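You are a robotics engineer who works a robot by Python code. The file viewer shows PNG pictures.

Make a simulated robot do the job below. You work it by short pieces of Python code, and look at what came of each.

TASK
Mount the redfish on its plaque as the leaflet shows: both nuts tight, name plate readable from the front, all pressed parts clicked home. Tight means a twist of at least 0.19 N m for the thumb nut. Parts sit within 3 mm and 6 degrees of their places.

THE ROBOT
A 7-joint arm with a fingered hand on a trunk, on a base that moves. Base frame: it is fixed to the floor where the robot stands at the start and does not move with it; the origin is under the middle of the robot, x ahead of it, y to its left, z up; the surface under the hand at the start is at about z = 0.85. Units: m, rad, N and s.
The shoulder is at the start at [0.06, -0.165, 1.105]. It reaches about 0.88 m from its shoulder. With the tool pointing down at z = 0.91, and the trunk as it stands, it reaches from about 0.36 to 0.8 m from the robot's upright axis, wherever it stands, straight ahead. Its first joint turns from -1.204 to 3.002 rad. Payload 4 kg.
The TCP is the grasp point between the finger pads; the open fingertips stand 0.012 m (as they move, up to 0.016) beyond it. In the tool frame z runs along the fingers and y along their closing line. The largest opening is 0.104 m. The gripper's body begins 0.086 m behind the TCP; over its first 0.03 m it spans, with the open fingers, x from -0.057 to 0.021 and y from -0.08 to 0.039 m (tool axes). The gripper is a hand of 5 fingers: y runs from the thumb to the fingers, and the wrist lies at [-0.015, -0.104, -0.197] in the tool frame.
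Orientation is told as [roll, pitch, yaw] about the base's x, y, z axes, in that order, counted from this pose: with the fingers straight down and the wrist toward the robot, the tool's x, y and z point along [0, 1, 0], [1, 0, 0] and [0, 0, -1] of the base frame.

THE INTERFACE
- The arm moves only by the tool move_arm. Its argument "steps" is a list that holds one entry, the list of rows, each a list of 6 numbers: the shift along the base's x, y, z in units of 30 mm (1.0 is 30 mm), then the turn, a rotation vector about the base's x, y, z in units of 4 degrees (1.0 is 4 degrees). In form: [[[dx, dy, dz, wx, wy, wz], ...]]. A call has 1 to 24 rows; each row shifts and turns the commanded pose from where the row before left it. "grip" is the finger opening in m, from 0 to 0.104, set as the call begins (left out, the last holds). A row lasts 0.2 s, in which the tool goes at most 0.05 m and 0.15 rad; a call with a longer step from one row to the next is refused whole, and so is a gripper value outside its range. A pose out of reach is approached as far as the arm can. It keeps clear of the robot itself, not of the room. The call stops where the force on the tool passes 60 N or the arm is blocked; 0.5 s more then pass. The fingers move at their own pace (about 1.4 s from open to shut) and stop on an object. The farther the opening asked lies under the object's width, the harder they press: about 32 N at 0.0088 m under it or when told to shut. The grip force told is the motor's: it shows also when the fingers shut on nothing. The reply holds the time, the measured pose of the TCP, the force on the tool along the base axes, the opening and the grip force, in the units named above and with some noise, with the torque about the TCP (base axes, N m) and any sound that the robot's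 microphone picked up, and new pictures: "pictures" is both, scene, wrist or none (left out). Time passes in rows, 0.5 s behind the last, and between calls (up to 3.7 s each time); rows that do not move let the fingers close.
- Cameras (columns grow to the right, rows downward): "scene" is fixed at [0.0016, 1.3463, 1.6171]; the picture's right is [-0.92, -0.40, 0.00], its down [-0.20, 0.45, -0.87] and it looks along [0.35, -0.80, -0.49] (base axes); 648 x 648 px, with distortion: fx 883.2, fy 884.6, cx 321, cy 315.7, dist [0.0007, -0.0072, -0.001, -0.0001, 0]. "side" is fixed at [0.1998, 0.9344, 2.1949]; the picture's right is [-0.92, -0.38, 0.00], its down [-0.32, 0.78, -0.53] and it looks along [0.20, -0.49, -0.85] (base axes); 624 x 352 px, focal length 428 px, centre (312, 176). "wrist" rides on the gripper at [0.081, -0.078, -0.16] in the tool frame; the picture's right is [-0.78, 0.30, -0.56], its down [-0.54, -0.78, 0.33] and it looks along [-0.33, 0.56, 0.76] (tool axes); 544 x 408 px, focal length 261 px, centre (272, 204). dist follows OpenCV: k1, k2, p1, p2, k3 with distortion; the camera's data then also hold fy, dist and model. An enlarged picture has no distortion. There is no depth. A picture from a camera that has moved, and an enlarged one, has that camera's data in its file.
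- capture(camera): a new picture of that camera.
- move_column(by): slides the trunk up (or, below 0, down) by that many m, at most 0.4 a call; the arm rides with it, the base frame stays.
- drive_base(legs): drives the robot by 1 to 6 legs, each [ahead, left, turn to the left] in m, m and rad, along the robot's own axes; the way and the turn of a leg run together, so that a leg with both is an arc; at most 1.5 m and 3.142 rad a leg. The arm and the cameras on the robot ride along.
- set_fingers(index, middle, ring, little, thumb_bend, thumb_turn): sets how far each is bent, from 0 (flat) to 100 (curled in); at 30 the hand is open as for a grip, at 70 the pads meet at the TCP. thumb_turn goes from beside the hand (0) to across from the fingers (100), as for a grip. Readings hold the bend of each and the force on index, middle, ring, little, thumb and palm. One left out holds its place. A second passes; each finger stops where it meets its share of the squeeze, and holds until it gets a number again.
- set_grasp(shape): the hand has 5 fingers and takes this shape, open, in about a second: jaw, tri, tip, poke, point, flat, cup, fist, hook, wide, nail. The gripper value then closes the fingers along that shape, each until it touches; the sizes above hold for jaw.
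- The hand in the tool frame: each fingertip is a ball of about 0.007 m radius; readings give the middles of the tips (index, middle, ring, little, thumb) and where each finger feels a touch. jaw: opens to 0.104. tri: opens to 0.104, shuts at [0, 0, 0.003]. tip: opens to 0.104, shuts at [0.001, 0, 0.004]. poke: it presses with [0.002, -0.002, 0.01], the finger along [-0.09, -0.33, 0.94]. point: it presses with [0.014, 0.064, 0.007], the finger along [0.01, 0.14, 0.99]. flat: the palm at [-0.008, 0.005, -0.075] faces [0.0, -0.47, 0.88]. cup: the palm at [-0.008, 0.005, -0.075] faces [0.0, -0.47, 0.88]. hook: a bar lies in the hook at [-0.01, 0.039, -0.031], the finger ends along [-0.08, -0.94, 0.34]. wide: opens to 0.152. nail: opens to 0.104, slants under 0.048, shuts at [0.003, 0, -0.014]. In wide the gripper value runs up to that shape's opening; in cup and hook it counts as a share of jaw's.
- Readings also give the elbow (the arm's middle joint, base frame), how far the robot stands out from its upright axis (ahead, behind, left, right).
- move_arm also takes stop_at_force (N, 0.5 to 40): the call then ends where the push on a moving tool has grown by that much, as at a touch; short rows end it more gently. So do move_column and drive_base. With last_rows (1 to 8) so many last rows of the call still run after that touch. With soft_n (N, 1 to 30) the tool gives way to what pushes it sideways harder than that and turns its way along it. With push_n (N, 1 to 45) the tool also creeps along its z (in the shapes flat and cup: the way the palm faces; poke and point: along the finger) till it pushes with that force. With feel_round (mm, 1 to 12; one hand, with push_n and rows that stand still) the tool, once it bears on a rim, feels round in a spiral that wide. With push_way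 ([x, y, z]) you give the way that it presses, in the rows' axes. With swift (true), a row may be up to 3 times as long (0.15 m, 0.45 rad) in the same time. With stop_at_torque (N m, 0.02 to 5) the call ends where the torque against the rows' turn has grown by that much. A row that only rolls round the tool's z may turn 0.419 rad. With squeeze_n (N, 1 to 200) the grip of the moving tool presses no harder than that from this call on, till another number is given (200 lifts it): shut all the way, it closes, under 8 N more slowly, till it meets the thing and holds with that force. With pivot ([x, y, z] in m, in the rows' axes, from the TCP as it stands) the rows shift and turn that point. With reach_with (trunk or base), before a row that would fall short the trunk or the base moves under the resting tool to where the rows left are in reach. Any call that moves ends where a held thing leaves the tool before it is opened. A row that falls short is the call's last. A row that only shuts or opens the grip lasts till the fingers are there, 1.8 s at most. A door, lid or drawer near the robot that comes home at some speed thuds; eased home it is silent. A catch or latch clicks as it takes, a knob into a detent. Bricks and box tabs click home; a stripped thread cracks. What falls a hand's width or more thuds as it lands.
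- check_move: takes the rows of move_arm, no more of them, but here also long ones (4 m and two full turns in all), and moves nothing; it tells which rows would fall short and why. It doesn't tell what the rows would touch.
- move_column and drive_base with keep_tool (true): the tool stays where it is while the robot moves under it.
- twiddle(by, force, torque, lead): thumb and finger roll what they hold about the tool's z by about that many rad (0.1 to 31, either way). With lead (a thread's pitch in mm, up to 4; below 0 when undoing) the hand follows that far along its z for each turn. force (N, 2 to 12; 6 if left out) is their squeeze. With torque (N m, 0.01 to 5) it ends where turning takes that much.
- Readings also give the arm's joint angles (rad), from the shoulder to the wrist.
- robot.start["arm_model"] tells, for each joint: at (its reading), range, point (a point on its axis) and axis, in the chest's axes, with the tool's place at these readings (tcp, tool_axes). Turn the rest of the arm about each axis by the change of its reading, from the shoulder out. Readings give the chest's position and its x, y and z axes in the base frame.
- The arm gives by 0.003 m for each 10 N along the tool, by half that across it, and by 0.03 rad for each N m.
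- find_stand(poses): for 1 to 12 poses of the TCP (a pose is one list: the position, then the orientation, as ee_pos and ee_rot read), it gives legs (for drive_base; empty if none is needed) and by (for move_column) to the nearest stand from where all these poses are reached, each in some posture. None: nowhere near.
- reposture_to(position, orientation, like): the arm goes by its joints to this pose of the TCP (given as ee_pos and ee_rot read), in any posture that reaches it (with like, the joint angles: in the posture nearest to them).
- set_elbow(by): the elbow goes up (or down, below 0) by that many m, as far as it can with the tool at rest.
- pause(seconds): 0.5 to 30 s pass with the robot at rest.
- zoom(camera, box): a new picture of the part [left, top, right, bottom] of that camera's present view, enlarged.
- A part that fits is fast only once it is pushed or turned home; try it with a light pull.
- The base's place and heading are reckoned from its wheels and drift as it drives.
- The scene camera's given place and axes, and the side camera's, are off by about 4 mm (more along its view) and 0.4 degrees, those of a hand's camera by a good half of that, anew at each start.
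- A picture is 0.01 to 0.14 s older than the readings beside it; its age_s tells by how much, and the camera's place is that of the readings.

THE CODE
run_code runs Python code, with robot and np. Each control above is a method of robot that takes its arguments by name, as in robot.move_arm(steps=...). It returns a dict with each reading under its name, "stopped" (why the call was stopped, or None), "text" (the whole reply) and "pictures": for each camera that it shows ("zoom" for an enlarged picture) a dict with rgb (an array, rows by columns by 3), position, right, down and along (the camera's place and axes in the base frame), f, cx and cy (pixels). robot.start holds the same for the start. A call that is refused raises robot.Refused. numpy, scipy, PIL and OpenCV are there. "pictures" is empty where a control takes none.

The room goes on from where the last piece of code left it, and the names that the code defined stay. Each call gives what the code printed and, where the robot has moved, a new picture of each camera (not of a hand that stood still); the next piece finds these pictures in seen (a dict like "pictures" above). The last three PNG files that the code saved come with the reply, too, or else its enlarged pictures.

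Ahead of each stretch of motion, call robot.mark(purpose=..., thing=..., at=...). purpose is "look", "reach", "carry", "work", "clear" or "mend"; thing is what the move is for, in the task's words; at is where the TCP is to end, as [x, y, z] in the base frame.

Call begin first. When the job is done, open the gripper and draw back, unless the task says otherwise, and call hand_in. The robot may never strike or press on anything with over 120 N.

Request:
begin()

```text
The code runs in /workdir/runs/start0.
t: 0.0
ee_pos: [0.2199, 0.2237, 1.1832]
ee_rot: [0.0, 0.003, 0.0]
ft_force: [0.1, 0.9, -1.3]
moment: [0.03, 0.05, -0.03]
gripper_width: 0.1033
finger_force: 0.0
shape: jaw
bend: [30.0, 30.0, 30.0, 30.0, 30.0, 97.0]
finger forces: [0.0, 0.0, 0.1, 0.1, 0.1, 0.0]
fingertips: [[0.006, 0.058, 0.0032], [-0.0116, 0.0593, 0.0038], [-0.0279, 0.0581, -0.0002], [-0.0426, 0.0564, -0.0191], [0.0002, -0.0592, 0.0021]]
joint angles: [2.395, -0.239, -1.122, 1.696, -1.333, 1.944, -1.122]
elbow: [0.2722, -0.0679, 1.3515]
trunk travel left (down, up): [-0.6, 0.31]
robot x, y, heading: [0.0019, 0.0019, 0.002]
stands out: [0.358, 0.24, 0.258, 0.24]
chest position: [0.0011, 0.0001, 1.1054]
chest axes: [[1.0, 0.0, -0.0014], [0.0, 1.0, -0.0001], [0.0014, 0.0001, 1.0]]
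at 0 s; pictures: scene, wrist, side
```

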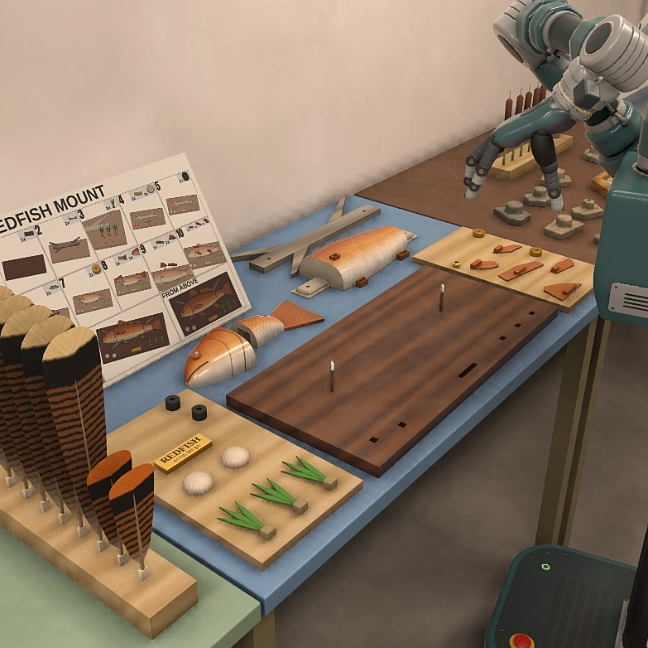

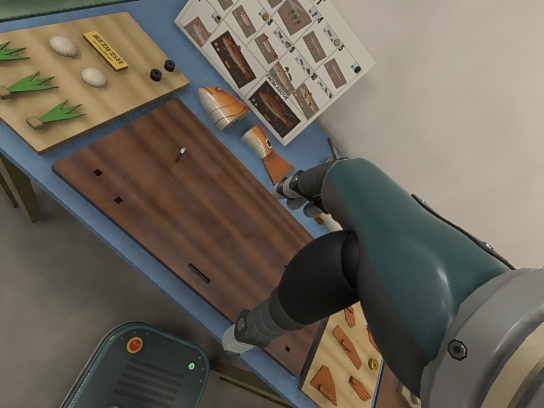

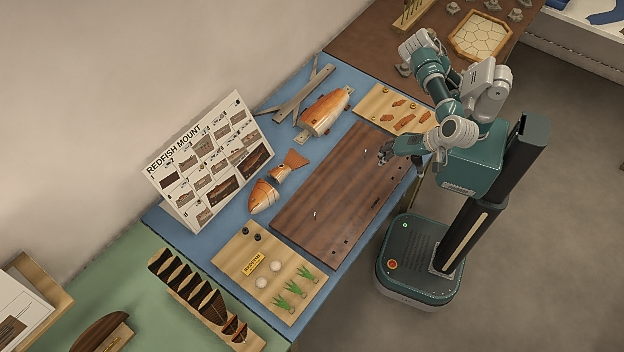

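```python
from PIL import Image
import cv2
print(robot.start.keys())
print(robot.start['arm_model'])
def save(p,name,scale=1):
    im=Image.fromarray(p['rgb'] if isinstance(p,dict) else p)
    if scale!=1: im=im.resize((int(im.width*scale),int(im.height*scale)),Image.LANCZOS)
    im.save(name)
z=robot.zoom(camera='side',box=[135,80,285,240]); print(z['pictures']['zoom']['rgb'].shape); save(z['pictures']['zoom'],'l1.png')
z=robot.zoom(camera='scene',box=[0,140,260,400]); print(z['pictures']['zoom']['rgb'].shape); save(z['pictures']['zoom'],'l2.png')
z=robot.zoom(camera='wrist',box=[170,0,380,160]); print(z['pictures']['zoom']['rgb'].shape); save(z['pictures']['zoom'],'l3.png')
print({k:v for k,v in z['pictures']['zoom'].items() if k!='rgb'})
print(z['text'])
```

```text
dict_keys(['stopped', 'text', 't', 'ee_pos', 'ee_rot', 'ft_force', 'moment', 'gripper_width', 'finger_force', 'shape', 'bend', 'finger forces', 'fingertips', 'joint angles', 'elbow', 'trunk travel left (down, up)', 'robot x, y, heading', 'stands out', 'chest position', 'chest axes', 'pictures', 'arm_model'])
{'at': [2.39407, -0.23841, -1.12225, 1.69663, -1.33361, 1.94412, -1.12242], 'range': [[-1.15192, 2.96706], [-0.40143, 2.56563], [-2.56563, 2.56563], [0.03491, 2.51327], [-2.86234, 2.86234], [-2.00713, 2.00713], [-3.00197, 3.00197]], 'point': [[0.0585, -0.0951, 0.0], [0.0585, -0.1651, 0.0], [0.1258, -0.141, 0.0728], [0.2735, -0.0673, 0.2454], [0.2299, 0.0255, 0.2647], [0.1119, 0.2081, 0.2751], [0.1451, 0.2081, 0.2312]], 'axis': [[0.0, -1.0, -0.0001], [0.7343, 0.0, -0.6788], [0.6596, 0.2361, 0.7136], [-0.5921, -0.4215, 0.6868], [-0.5421, 0.839, 0.0475], [-0.7187, -0.4336, -0.5435], [0.6031, 0.0001, -0.7976]], 'slides': [False, False, False, False, False, False, False], 'tcp': [0.2167, 0.2231, 0.078], 'tool_axes':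 [[-0.0002, 1.0, 0.0], [1.0, 0.0002, 0.0017], [0.0017, 0.0, -1.0]]}
(352, 624, 3)
(648, 648, 3)
(408, 544, 3)
{'position': array([0.1416, 0.3036, 1.3428]), 'right': array([ 0.2964, -0.7759,  0.5569]), 'down': array([-0.7773, -0.5348, -0.3313]), 'along': array([ 0.5549, -0.3347, -0.7616]), 'f': 665.6, 'cx': 264.4, 'cy': 520.2, 'age_s': 0.033}
2.55 times; it has an f, cx and cy of its own
at 0 s; pictures: l1.png, l2.png, l3.png
```

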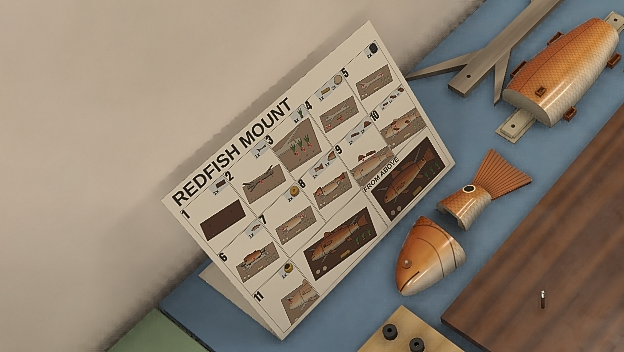

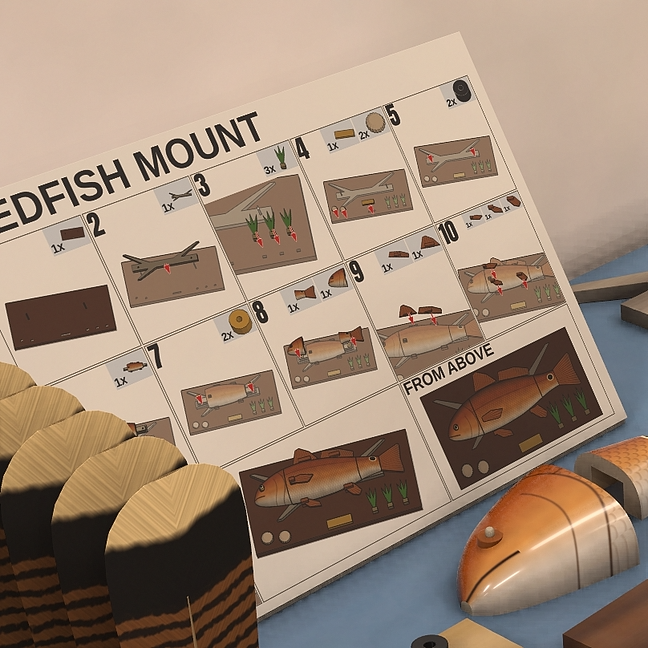

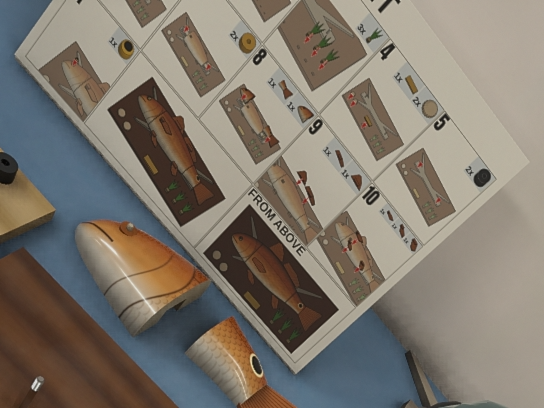

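```python
def Z(cam,box,name=None):
    z=robot.zoom(camera=cam,box=list(map(float,box)) if False else [int(b) for b in box])['pictures']['zoom']
    if name: save(z,name)
    return z
Z('scene',[-0,205,108,313],'a.png');Z('scene',[70,180,178,288],'b.png');Z('scene',[130,160,238,268],'c.png')
```

```text
at 0 s; pictures: a.png, b.png, c.png
```

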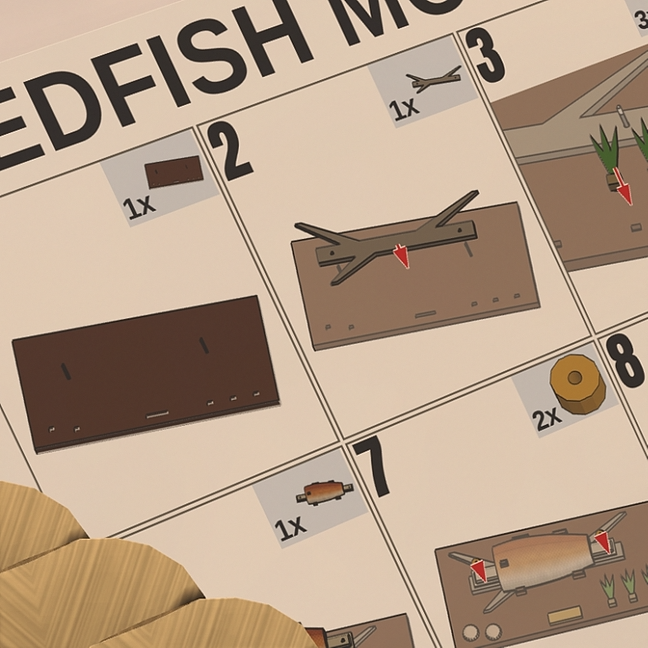

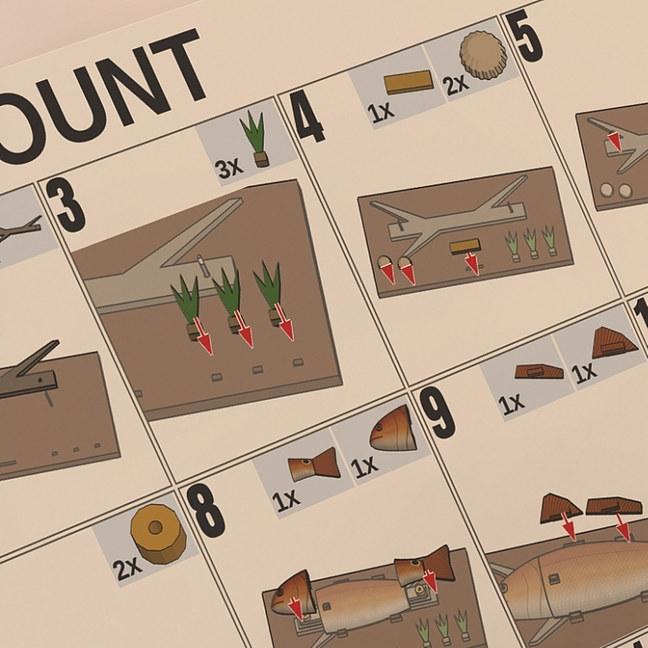

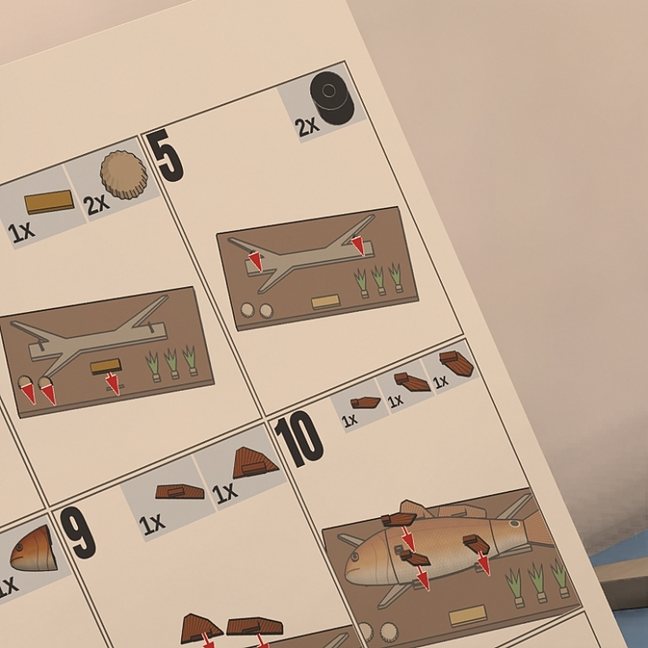

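```python
Z('scene',[40,250,148,358],'a.png');Z('scene',[135,215,243,323],'b.png');Z('scene',[90,265,198,373],'c.png')
```

```text
at 0 s; pictures: a.png, b.png, c.png
```

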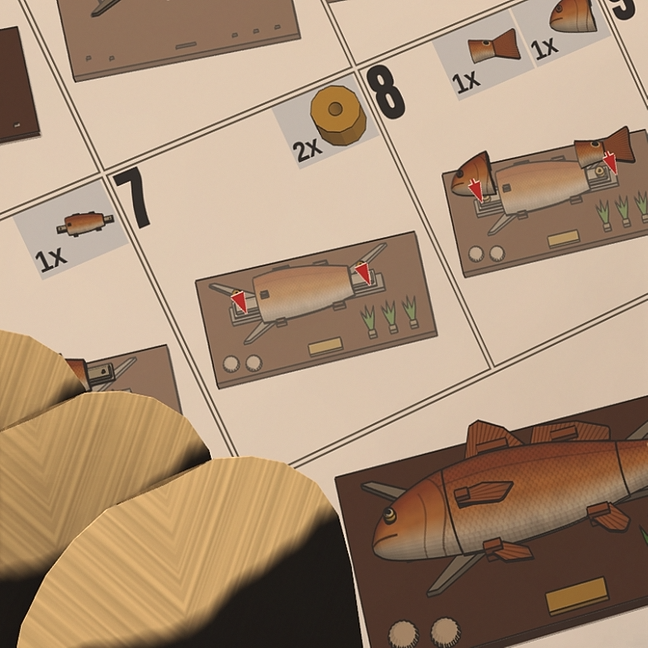

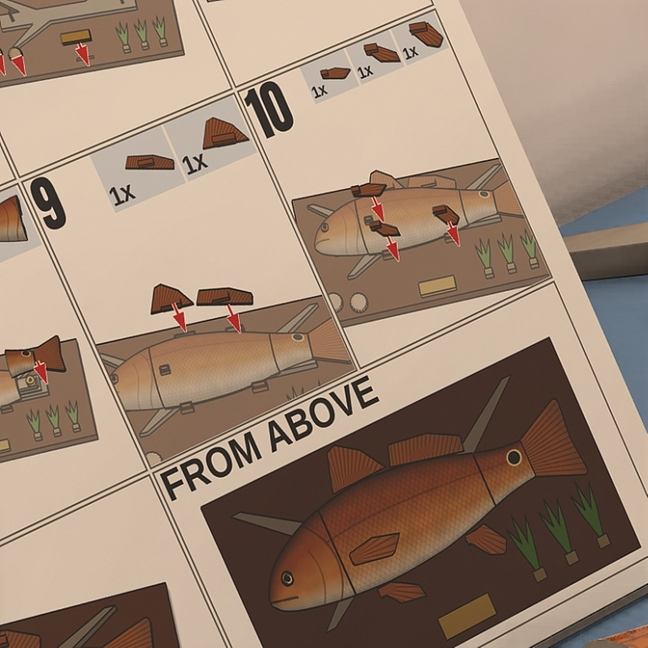

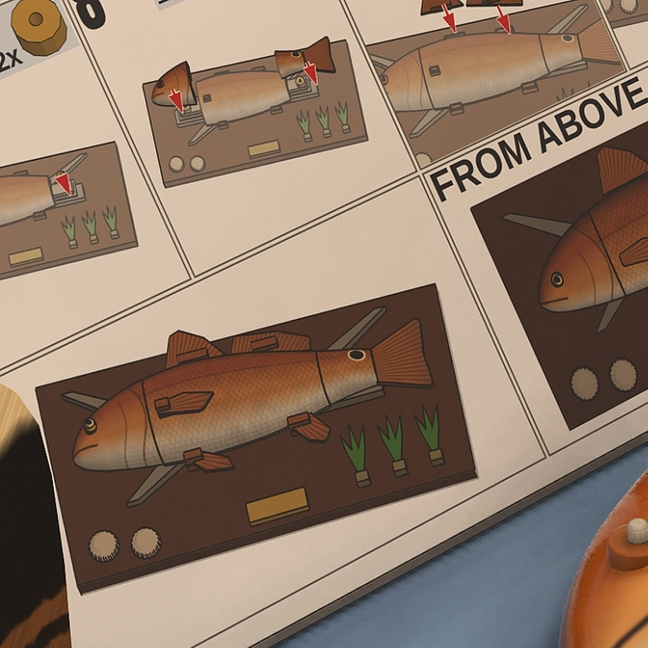

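```python
z=Z('side',[160,175,220,230]);save(z,'a.png',1.6)
z=Z('wrist',[170,0,260,68]);save(np.rot90(z['rgb'],1).copy(),'b.png',1.6)
z=Z('wrist',[240,60,330,128]);save(np.rot90(z['rgb'],1).copy(),'c.png',1.6)
```

```text
at 0 s; pictures: a.png, b.png, c.png
```

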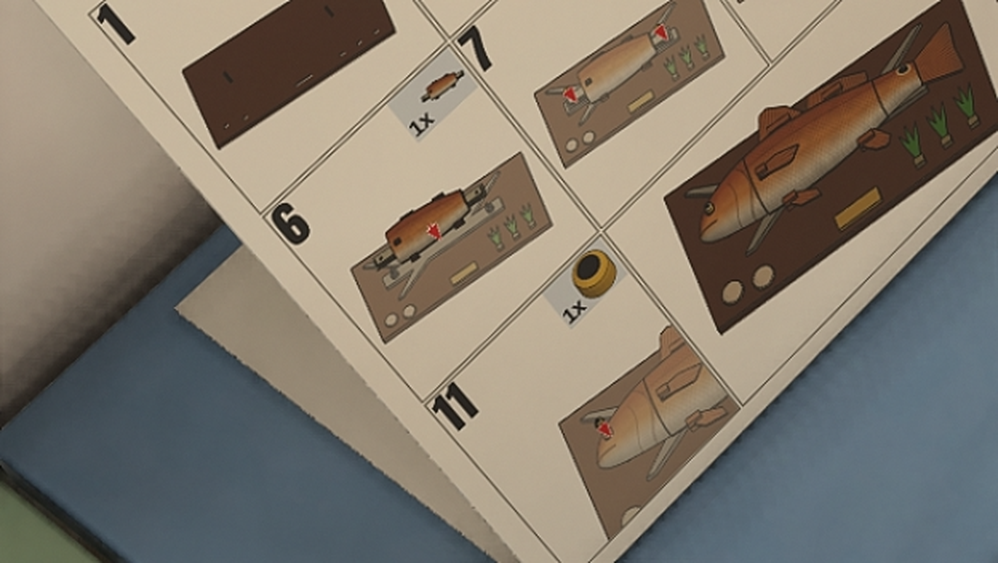

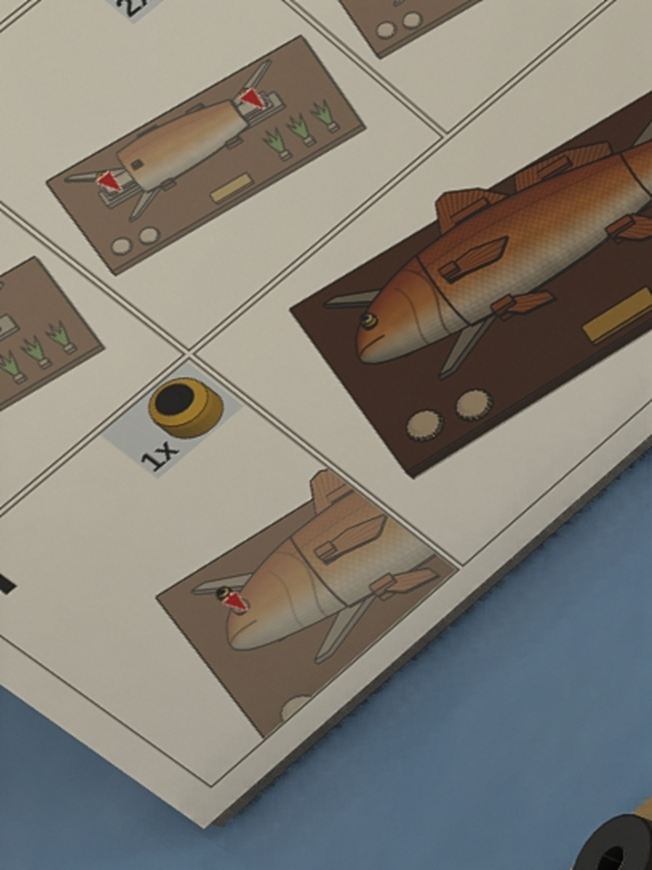

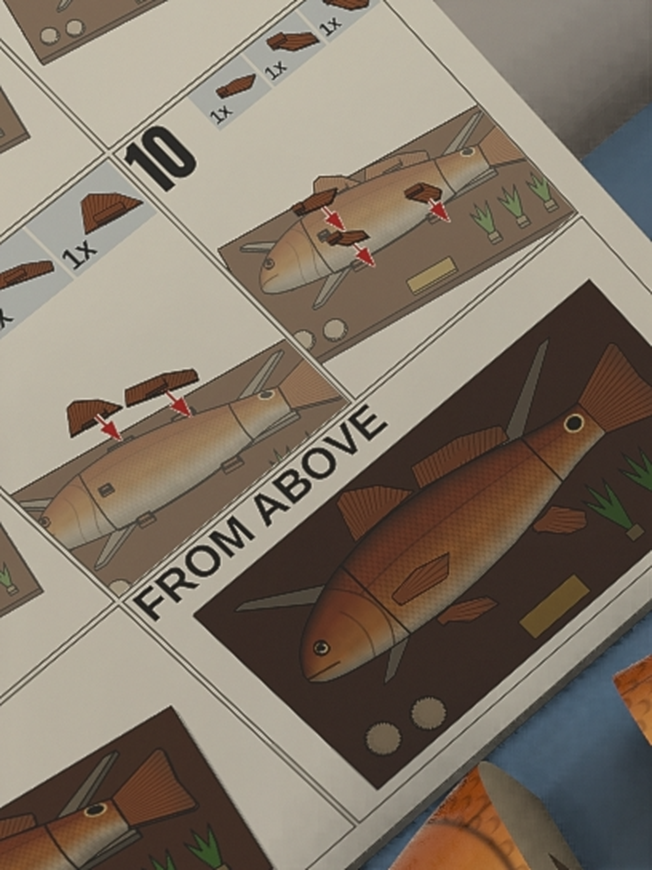

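```python
Z('scene',[105,380,365,580],'a.png');Z('scene',[225,180,425,320],'b.png');Z('scene',[410,200,600,330],'c.png')
```

```text
at 0 s; pictures: a.png, b.png, c.png
```

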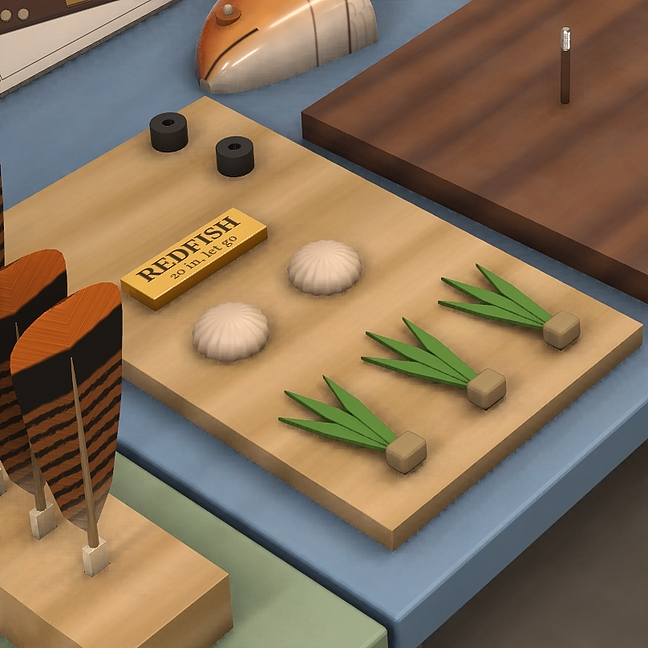

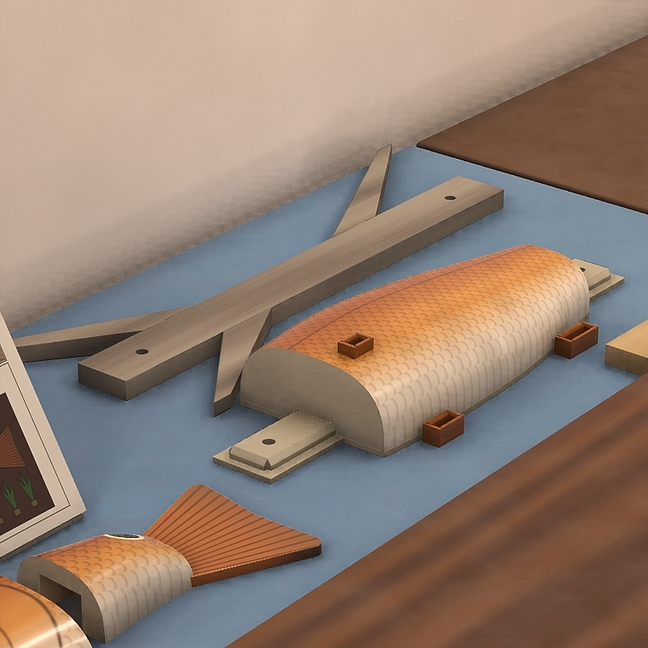

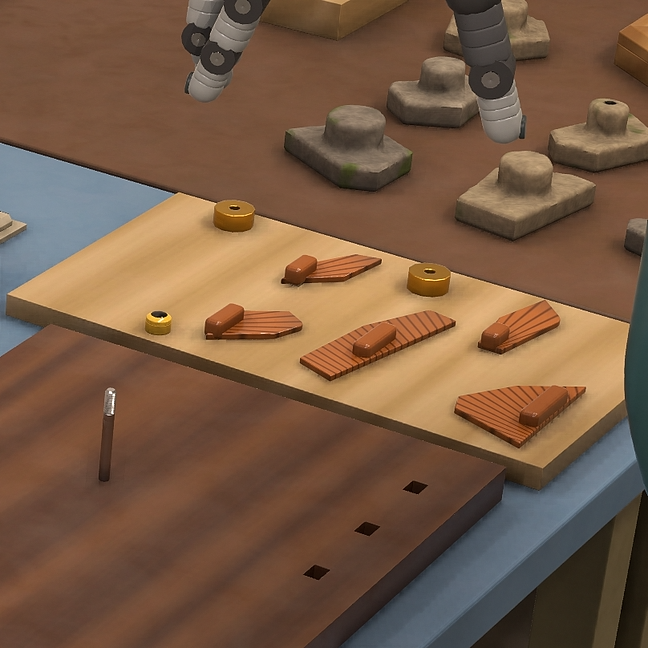

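```python
from scipy.spatial.transform import Rotation as Rot
from scipy.optimize import least_squares
from PIL import ImageDraw
np.set_printoptions(precision=4,suppress=True,linewidth=160)
for c in ['scene','side','wrist']:
    print(c,{k:v for k,v in robot.start['pictures'][c].items() if k!='rgb'})
z=Z('scene',[410,200,518,308]);print({k:v for k,v in z.items() if k!='rgb'})
z=Z('side',[300,100,404,159]);print({k:v for k,v in z.items() if k!='rgb'})
z=Z('side',[300,100,330,120]);print({k:v for k,v in z.items() if k!='rgb'})
r=robot.zoom(camera='side',box=[300.5,100.2,330,120]);print(r['text'],r.keys())
print(robot.start['ee_pos'],robot.start['ee_rot'])
import inspect
print([m for m in dir(robot) if not m.startswith('_')])
```

```text
scene {'position': array([0.0016, 1.3463, 1.6171]), 'right': array([-0.9152, -0.4031,  0.    ]), 'down': array([-0.1974,  0.4483, -0.8718]), 'along': array([ 0.3514, -0.7979, -0.4898]), 'f': 883.2, 'cx': 321.0, 'cy': 315.7, 'fy': 884.6, 'dist': array([ 0.0007, -0.0072, -0.001 , -0.0001,  0.    ]), 'model': 'radial', 'age_s': 0.023}
side {'position': array([0.1998, 0.9344, 2.1949]), 'right': array([-0.9245, -0.3812,  0.    ]), 'down': array([-0.3228,  0.7829, -0.5319]), 'along': array([ 0.2028, -0.4917, -0.8468]), 'f': 427.7, 'cx': 312.0, 'cy': 176.0, 'age_s': 0.05}
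wrist {'position': array([0.1416, 0.3036, 1.3428]), 'right': array([ 0.2964, -0.7759,  0.5569]), 'down': array([-0.7773, -0.5348, -0.3313]), 'along': array([ 0.5549, -0.3347, -0.7616]), 'f': 261.0, 'cx': 272.0, 'cy': 204.0, 'age_s': 0.033}
{'position': array([0.0016, 1.3463, 1.6171]), 'right': array([-0.9152, -0.4031,  0.    ]), 'down': array([-0.1974,  0.4483, -0.8718]), 'along': array([ 0.3514, -0.7979, -0.4898]), 'f': 5295.6, 'cx': -533.5, 'cy': 692.8, 'age_s': 0.023}
{'position': array([0.1998, 0.9344, 2.1949]), 'right': array([-0.9245, -0.3812,  0.    ]), 'down': array([-0.3228,  0.7829, -0.5319]), 'along': array([ 0.2028, -0.4917, -0.8468]), 'f': 2551.5, 'cx': 73.4, 'cy': 453.4, 'age_s': 0.05}
{'position': array([0.1998, 0.9344, 2.1949]), 'right': array([-0.9245, -0.3812,  0.    ]), 'down': array([-0.3228,  0.7829, -0.5319]), 'along': array([ 0.2028, -0.4917, -0.8468]), 'f': 6842.7, 'cx': 264.0, 'cy': 1232.0, 'age_s': 0.05}
16.00 times; it has an f, cx and cy of its own dict_keys(['stopped', 'text', '16.00 times; it has an f, cx and cy of its own', 'pictures'])
[0.2199, 0.2237, 1.1832] [0.0, 0.003, 0.0]
['Refused', 'start']
at 0 s; pictures: 018_zoom.png, 019_zoom.png, 020_zoom.png
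```

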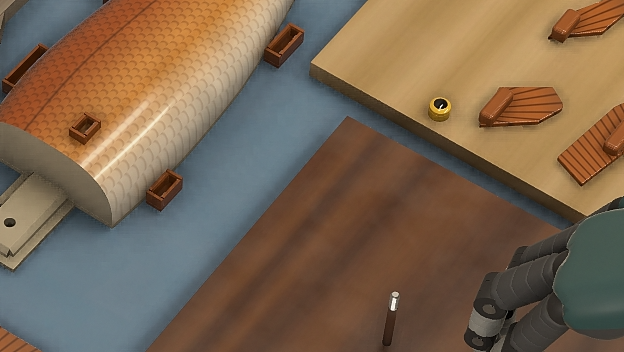

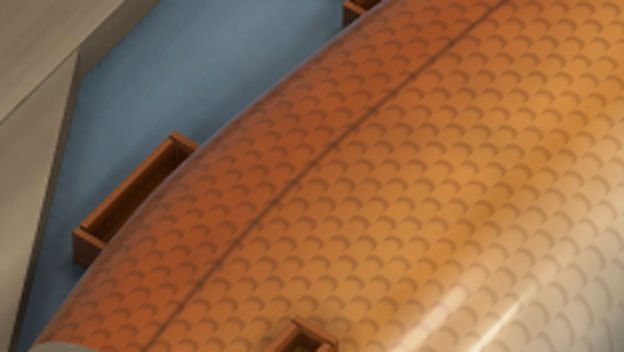

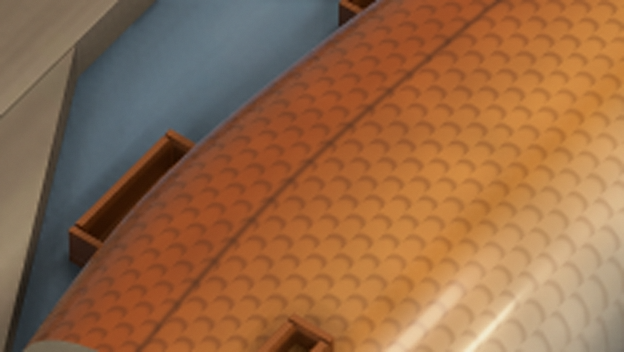

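```python
import pickle
SZ={'scene':(648,648),'side':(624,352),'wrist':(544,408)}
F0={'scene':883.2,'side':427.7,'wrist':261.0}
C0={'scene':(321,315.7),'side':(312,176),'wrist':(272,204)}
def Z(cam,box,name=None):
    z=robot.zoom(camera=cam,box=[float(b) for b in box])['pictures']['zoom']; z['cam']=cam
    if name: save(z,name)
    return z
def mosaic(cam,box,k=6):
    """pinhole picture (edge convention) of box at k times"""
    W,H=SZ[cam]; tw,th=W/k,H/k
    l,t,r,b=box
    f=F0[cam]*k; cx=(C0[cam][0]-l)*k; cy=(C0[cam][1]-t)*k
    ow,oh=int((r-l)*k),int((b-t)*k)
    acc=np.zeros((oh,ow,3),np.float32); wt=np.zeros((oh,ow),np.float32)
    nx=max(1,int(np.ceil((r-l-tw)/(tw*0.9)))+1); ny=max(1,int(np.ceil((b-t-th)/(th*0.9)))+1)
    for x in np.linspace(l,max(l,r-tw),nx):
        for y in np.linspace(t,max(t,b-th),ny):
            x=min(max(x,0),W-tw); y=min(max(y,0),H-th)
            z=Z(cam,[x,y,x+tw,y+th])
            s=f/z['f']
            M=np.array([[s,0,cx-s*z['cx']+0.5*s-0.5],[0,s,cy-s*z['cy']+0.5*s-0.5]])
            wx=np.minimum(np.arange(W)+0.1,W-np.arange(W)-0.9); wy=np.minimum(np.arange(H)+0.1,H-np.arange(H)-0.9)
            w=(np.minimum(wy[:,None],30)*np.minimum(wx[None,:],30)).astype(np.float32)
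            ww=cv2.warpAffine(w,M,(ow,oh)); im=cv2.warpAffine(z['rgb'].astype(np.float32),M,(ow,oh),flags=cv2.INTER_CUBIC,borderMode=cv2.BORDER_REPLICATE)
            acc+=im*ww[...,None]; wt+=ww
    out=dict(z); out.update(rgb=np.clip(acc/np.maximum(wt,1e-6)[...,None],0,255).astype(np.uint8),f=f,cx=cx,cy=cy,cam=cam)
    return out
import time
t0=time.time()
S0=mosaic('scene',[0,140,648,640]); print(time.time()-t0)
D0=mosaic('side',[130,0,520,352]); print(time.time()-t0)
W0=mosaic('wrist',[0,0,420,408]); print(time.time()-t0)
W0['ee']=(robot.start['ee_pos'],robot.start['ee_rot'])
pickle.dump((S0,D0,W0),open('m0.pkl','wb'))
save(S0,'a.png',0.35);save(D0,'b.png',0.55);save(W0,'c.png',0.5)
```

```text
87.55193185806274
123.30717825889587
175.21427202224731
at 0 s; pictures: a.png, b.png, c.png
```

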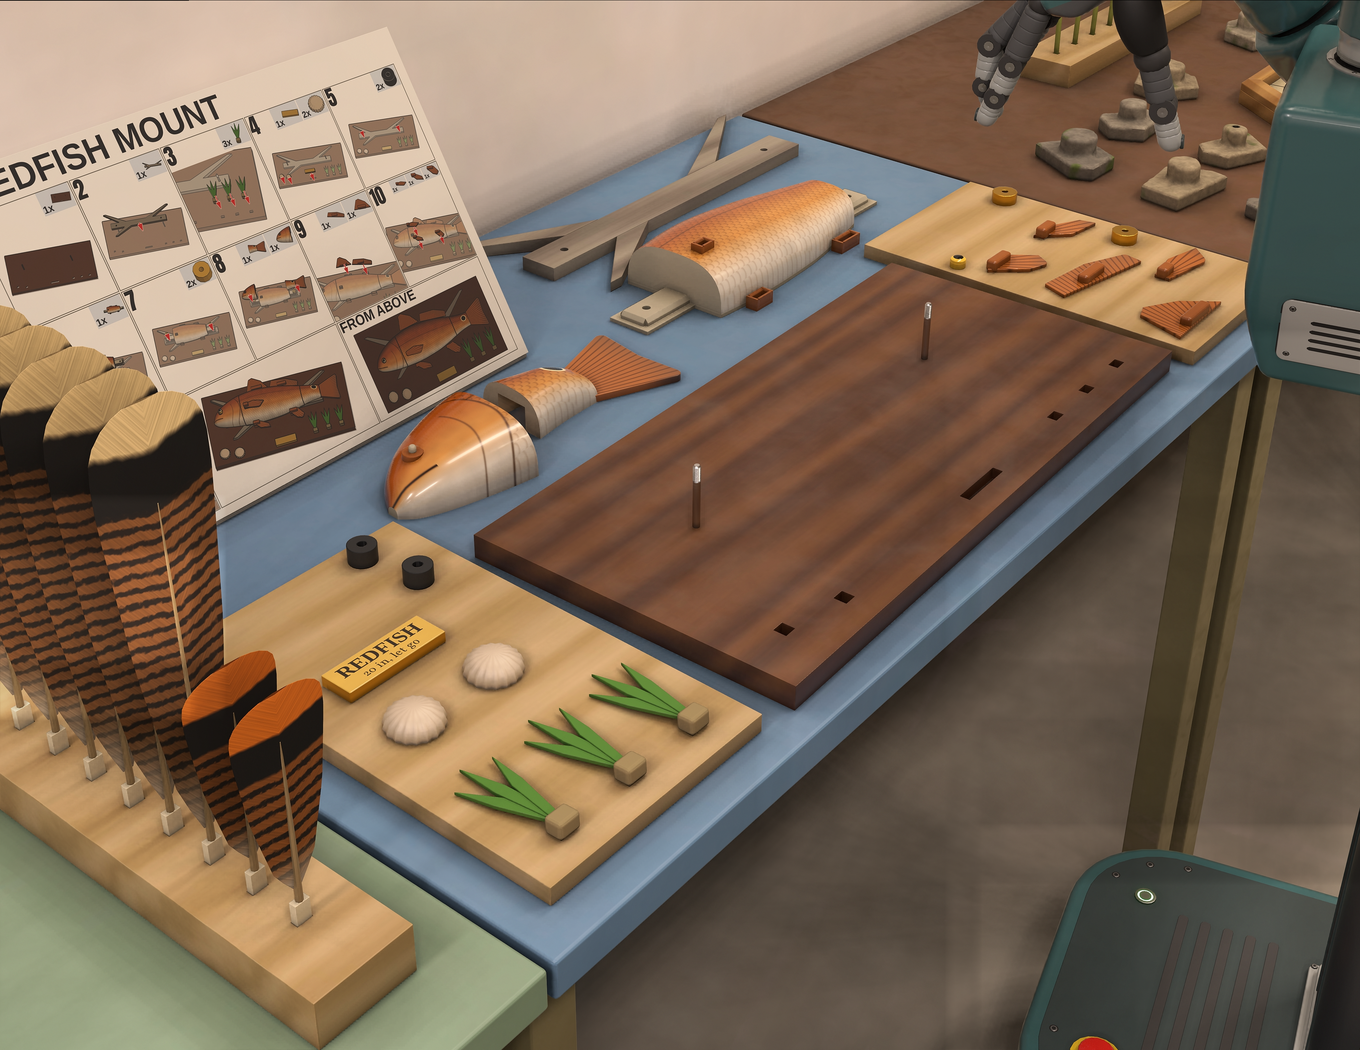

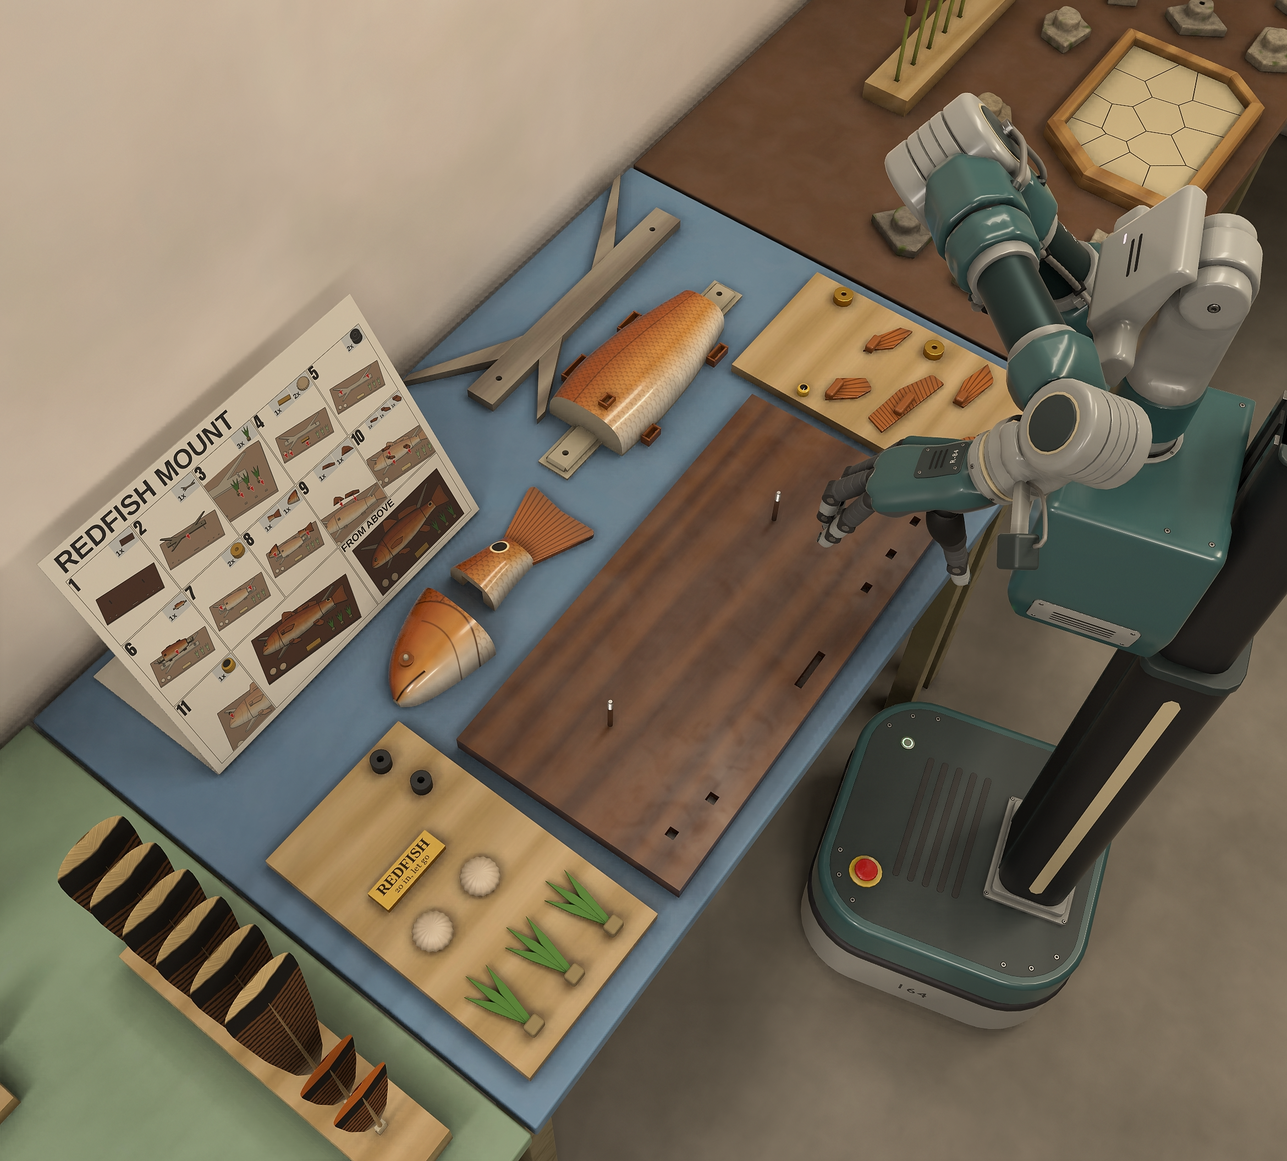

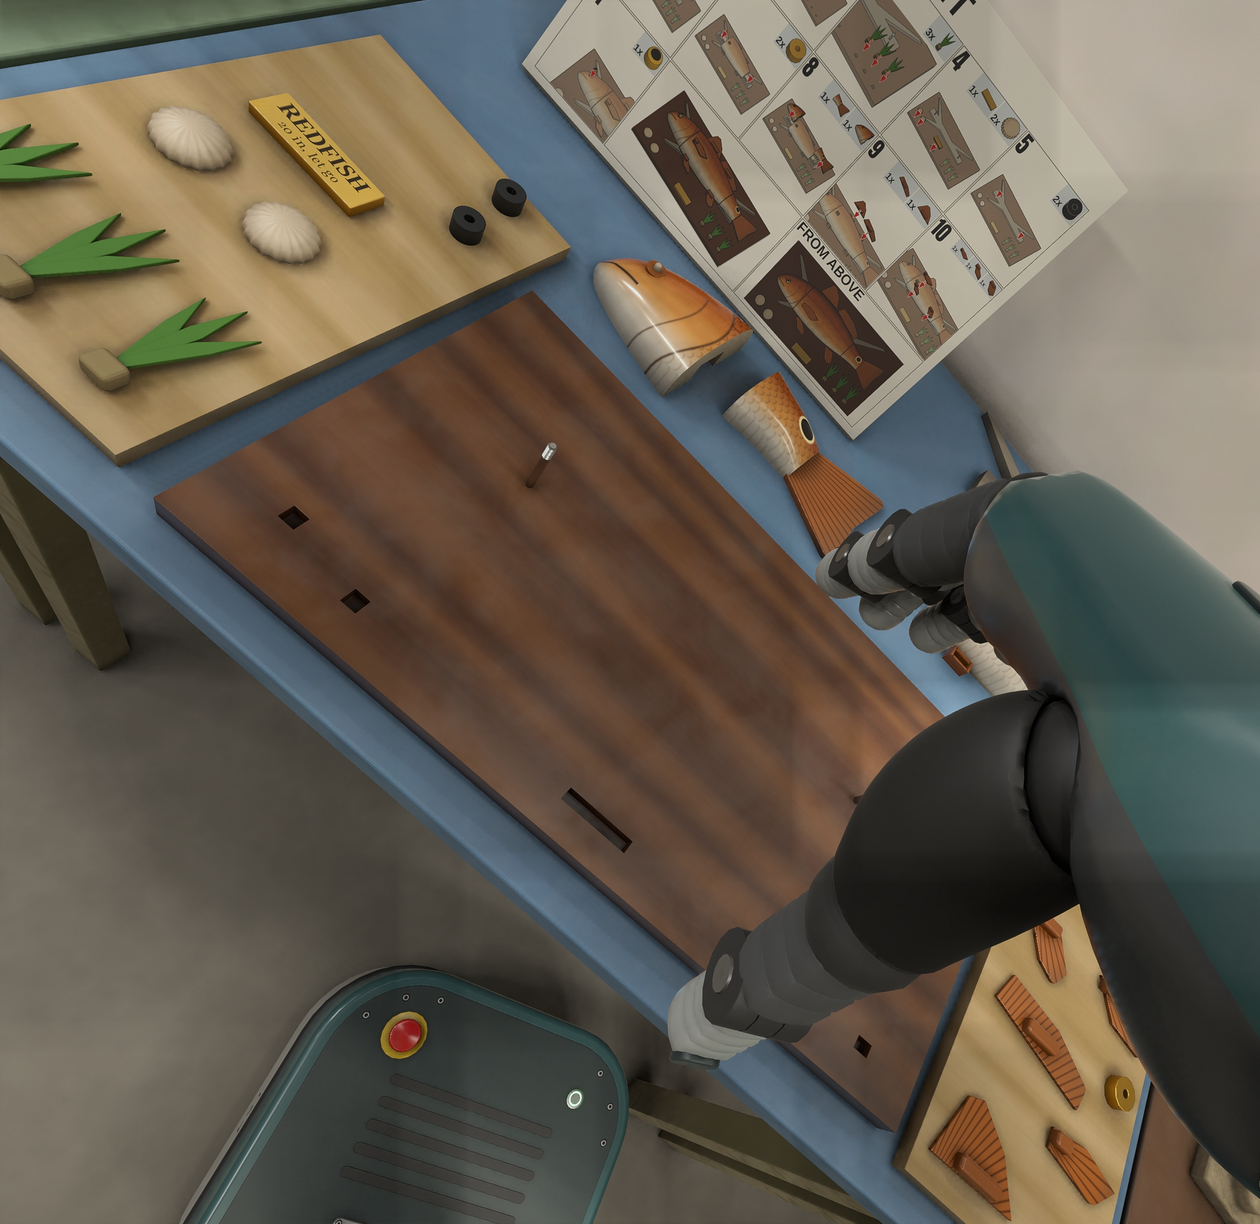

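```python
def camRt(p):
    R=np.array([p['right'],p['down'],p['along']],float)
    u,s,vt=np.linalg.svd(R); R=u@vt
    t=np.array(p['position'],float)
    c=CAL.get(p['cam'])
    if c is not None and not p.get('fixed'):
        # correction in camera's own axes
        t=t+R.T@c[:3]
        R=Rot.from_rotvec(c[3:6]).as_matrix()@R
    return R,t
CAL={}
def proj(p,X):
    R,t=camRt(p); X=np.asarray(X,float); Y=(X-t)@R.T
    return np.stack([p['f']*Y[...,0]/Y[...,2]+p['cx'],p['f']*Y[...,1]/Y[...,2]+p['cy']],-1)
def ray(p,uv):
    R,t=camRt(p); d=R.T@np.array([(uv[0]-p['cx'])/p['f'],(uv[1]-p['cy'])/p['f'],1.0]); return t,d/np.linalg.norm(d)
def onz(p,uv,z):
    t,d=ray(p,uv); return t+d*(z-t[2])/d[2]
def tri(obs,verbose=False):
    A=np.zeros((3,3));b=np.zeros(3);rs=[]
    for p,uv in obs:
        t,d=ray(p,uv);P=np.eye(3)-np.outer(d,d);A+=P;b+=P@t;rs.append((t,P))
    X=np.linalg.solve(A,b)
    return X,[round(1000*float(np.linalg.norm(P@(X-t))),2) for t,P in rs]
s=lambda u,v:(S0,np.array([u,v])/0.35)
d=lambda u,v:(D0,np.array([u,v])/0.55)
w=lambda u,v:(W0,np.array([u,v])/0.5)
PTS={'A':[s(475,538),d(458,743),w(533,292)],'B':[s(796,686),d(681,889),w(156,497)],'C':[s(1171,352),w(897,1131)],'D':[s(893,263),d(753,394)],
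'st1':[s(697,466),d(610,703),w(551,448)],'st2':[s(928,304),d(778,493)],'h1':[s(785,629),d(672,832),w(293,517)],'h2':[s(844,597),d(712,797),w(355,601)],
'slot':[s(981,484),d(810,669),w(597,820)],'g1':[s(1055,415),d(866,587)],'g2':[s(1086,389),d(891,553)],'g3':[s(1116,363),d(915,521),w(863,1046)],
'TL1':[s(393,522),d(399,721),w(569,247)],'TL2':[s(762,716),d(657,913),w(118,455)],'TR1':[s(865,246),d(732,366)],'TR2':[s(972,182),d(818,273)],
'tabFL':[s(556,968),d(540,1122)],'tabBR':[s(742,116),d(633,168)]}
for k,o in PTS.items(): print(k,*tri(o))
```

```text
A [0.5789 0.3995 0.8636] [4.88, 2.34, 4.56]
B [0.3087 0.463  0.8646] [3.56, 1.96, 2.58]
C [ 0.1771 -0.1117  0.8448] [2.43, 2.43]
D [ 0.4485 -0.1689  0.8508] [3.75, 3.75]
st1 [0.4392 0.3226 0.9148] [4.41, 2.48, 2.07]
st2 [0.3659 0.0004 0.9047] [3.2, 3.2]
h1 [0.3369 0.4108 0.8646] [4.15, 2.57, 2.3]
h2 [0.313  0.3595 0.863 ] [3.77, 2.59, 2.08]
slot [0.2674 0.1772 0.8579] [3.62, 1.82, 2.47]
g1 [0.2408 0.0487 0.8531] [2.59, 2.59]
g2 [ 0.228  -0.0077  0.8505] [2.34, 2.34]
g3 [ 0.2157 -0.0609  0.8514] [3.5, 1.63, 2.33]
TL1 [0.6462 0.401  0.8601] [4.8, 2.66, 2.33]
TL2 [0.3214 0.4914 0.8572] [4.01, 2.24, 2.23]
TR1 [ 0.4888 -0.2073  0.8439] [3.83, 3.83]
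TR2 [ 0.438  -0.4024  0.8419] [4.2, 4.2]
tabFL [0.3539 0.7071 0.8313] [0.08, 0.08]
tabBR [ 0.7404 -0.5105  0.8278] [5.63, 5.63]
at 0 s; pictures: none, as the robot has not moved
```

```python
def crop(p,uv,r=30,k=5,marks=(),label=None,grid=10):
    """crop around uv (edge conv.), k times; ticks labelled in px of p"""
    u0,v0=int(round(uv[0]))-r,int(round(uv[1]))-r
    M=np.array([[k,0,(-u0+0.5)*k-0.5],[0,k,(-v0+0.5)*k-0.5]],float)
    im=cv2.warpAffine(p['rgb'],M,(2*r*k,2*r*k),flags=cv2.INTER_CUBIC)
    im=Image.fromarray(im);dr=ImageDraw.Draw(im)
    for m in marks:
        x,y=(m[0]-u0)*k,(m[1]-v0)*k
        for a,b in [((x-9,y),(x-3,y)),((x+3,y),(x+9,y)),((x,y-9),(x,y-3)),((x,y+3),(x,y+9))]: dr.line([a,b],fill=(0,255,255))
    if label: dr.text((2,2),label,fill=(255,255,0))
    return np.array(im),(u0,v0,k)
def montage(ims,nc):
    h=max(i.shape[0] for i in ims);w_=max(i.shape[1] for i in ims)
    nr=(len(ims)+nc-1)//nc
    o=np.zeros((nr*h,nc*w_,3),np.uint8)
    for i,im in enumerate(ims): o[(i//nc)*h:(i//nc)*h+im.shape[0],(i%nc)*w_:(i%nc)*w_+im.shape[1]]=im
    return o
def gain(im,g=1.0,gam=0.7): return (np.clip((im/255.0)*g,0,1)**gam*255).astype(np.uint8)
for P,nm in [(S0,'a.png'),(D0,'b.png'),(W0,'c.png')]:
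    ims=[]
    for k,o in PTS.items():
        for p,uv in o:
            if p is P: ims.append(gain(crop(p,uv,r=25,k=4,marks=[uv],label=k)[0]))
    save(montage(ims,6),nm)
```

```text
at 0 s; pictures: a.png, b.png, c.png
```

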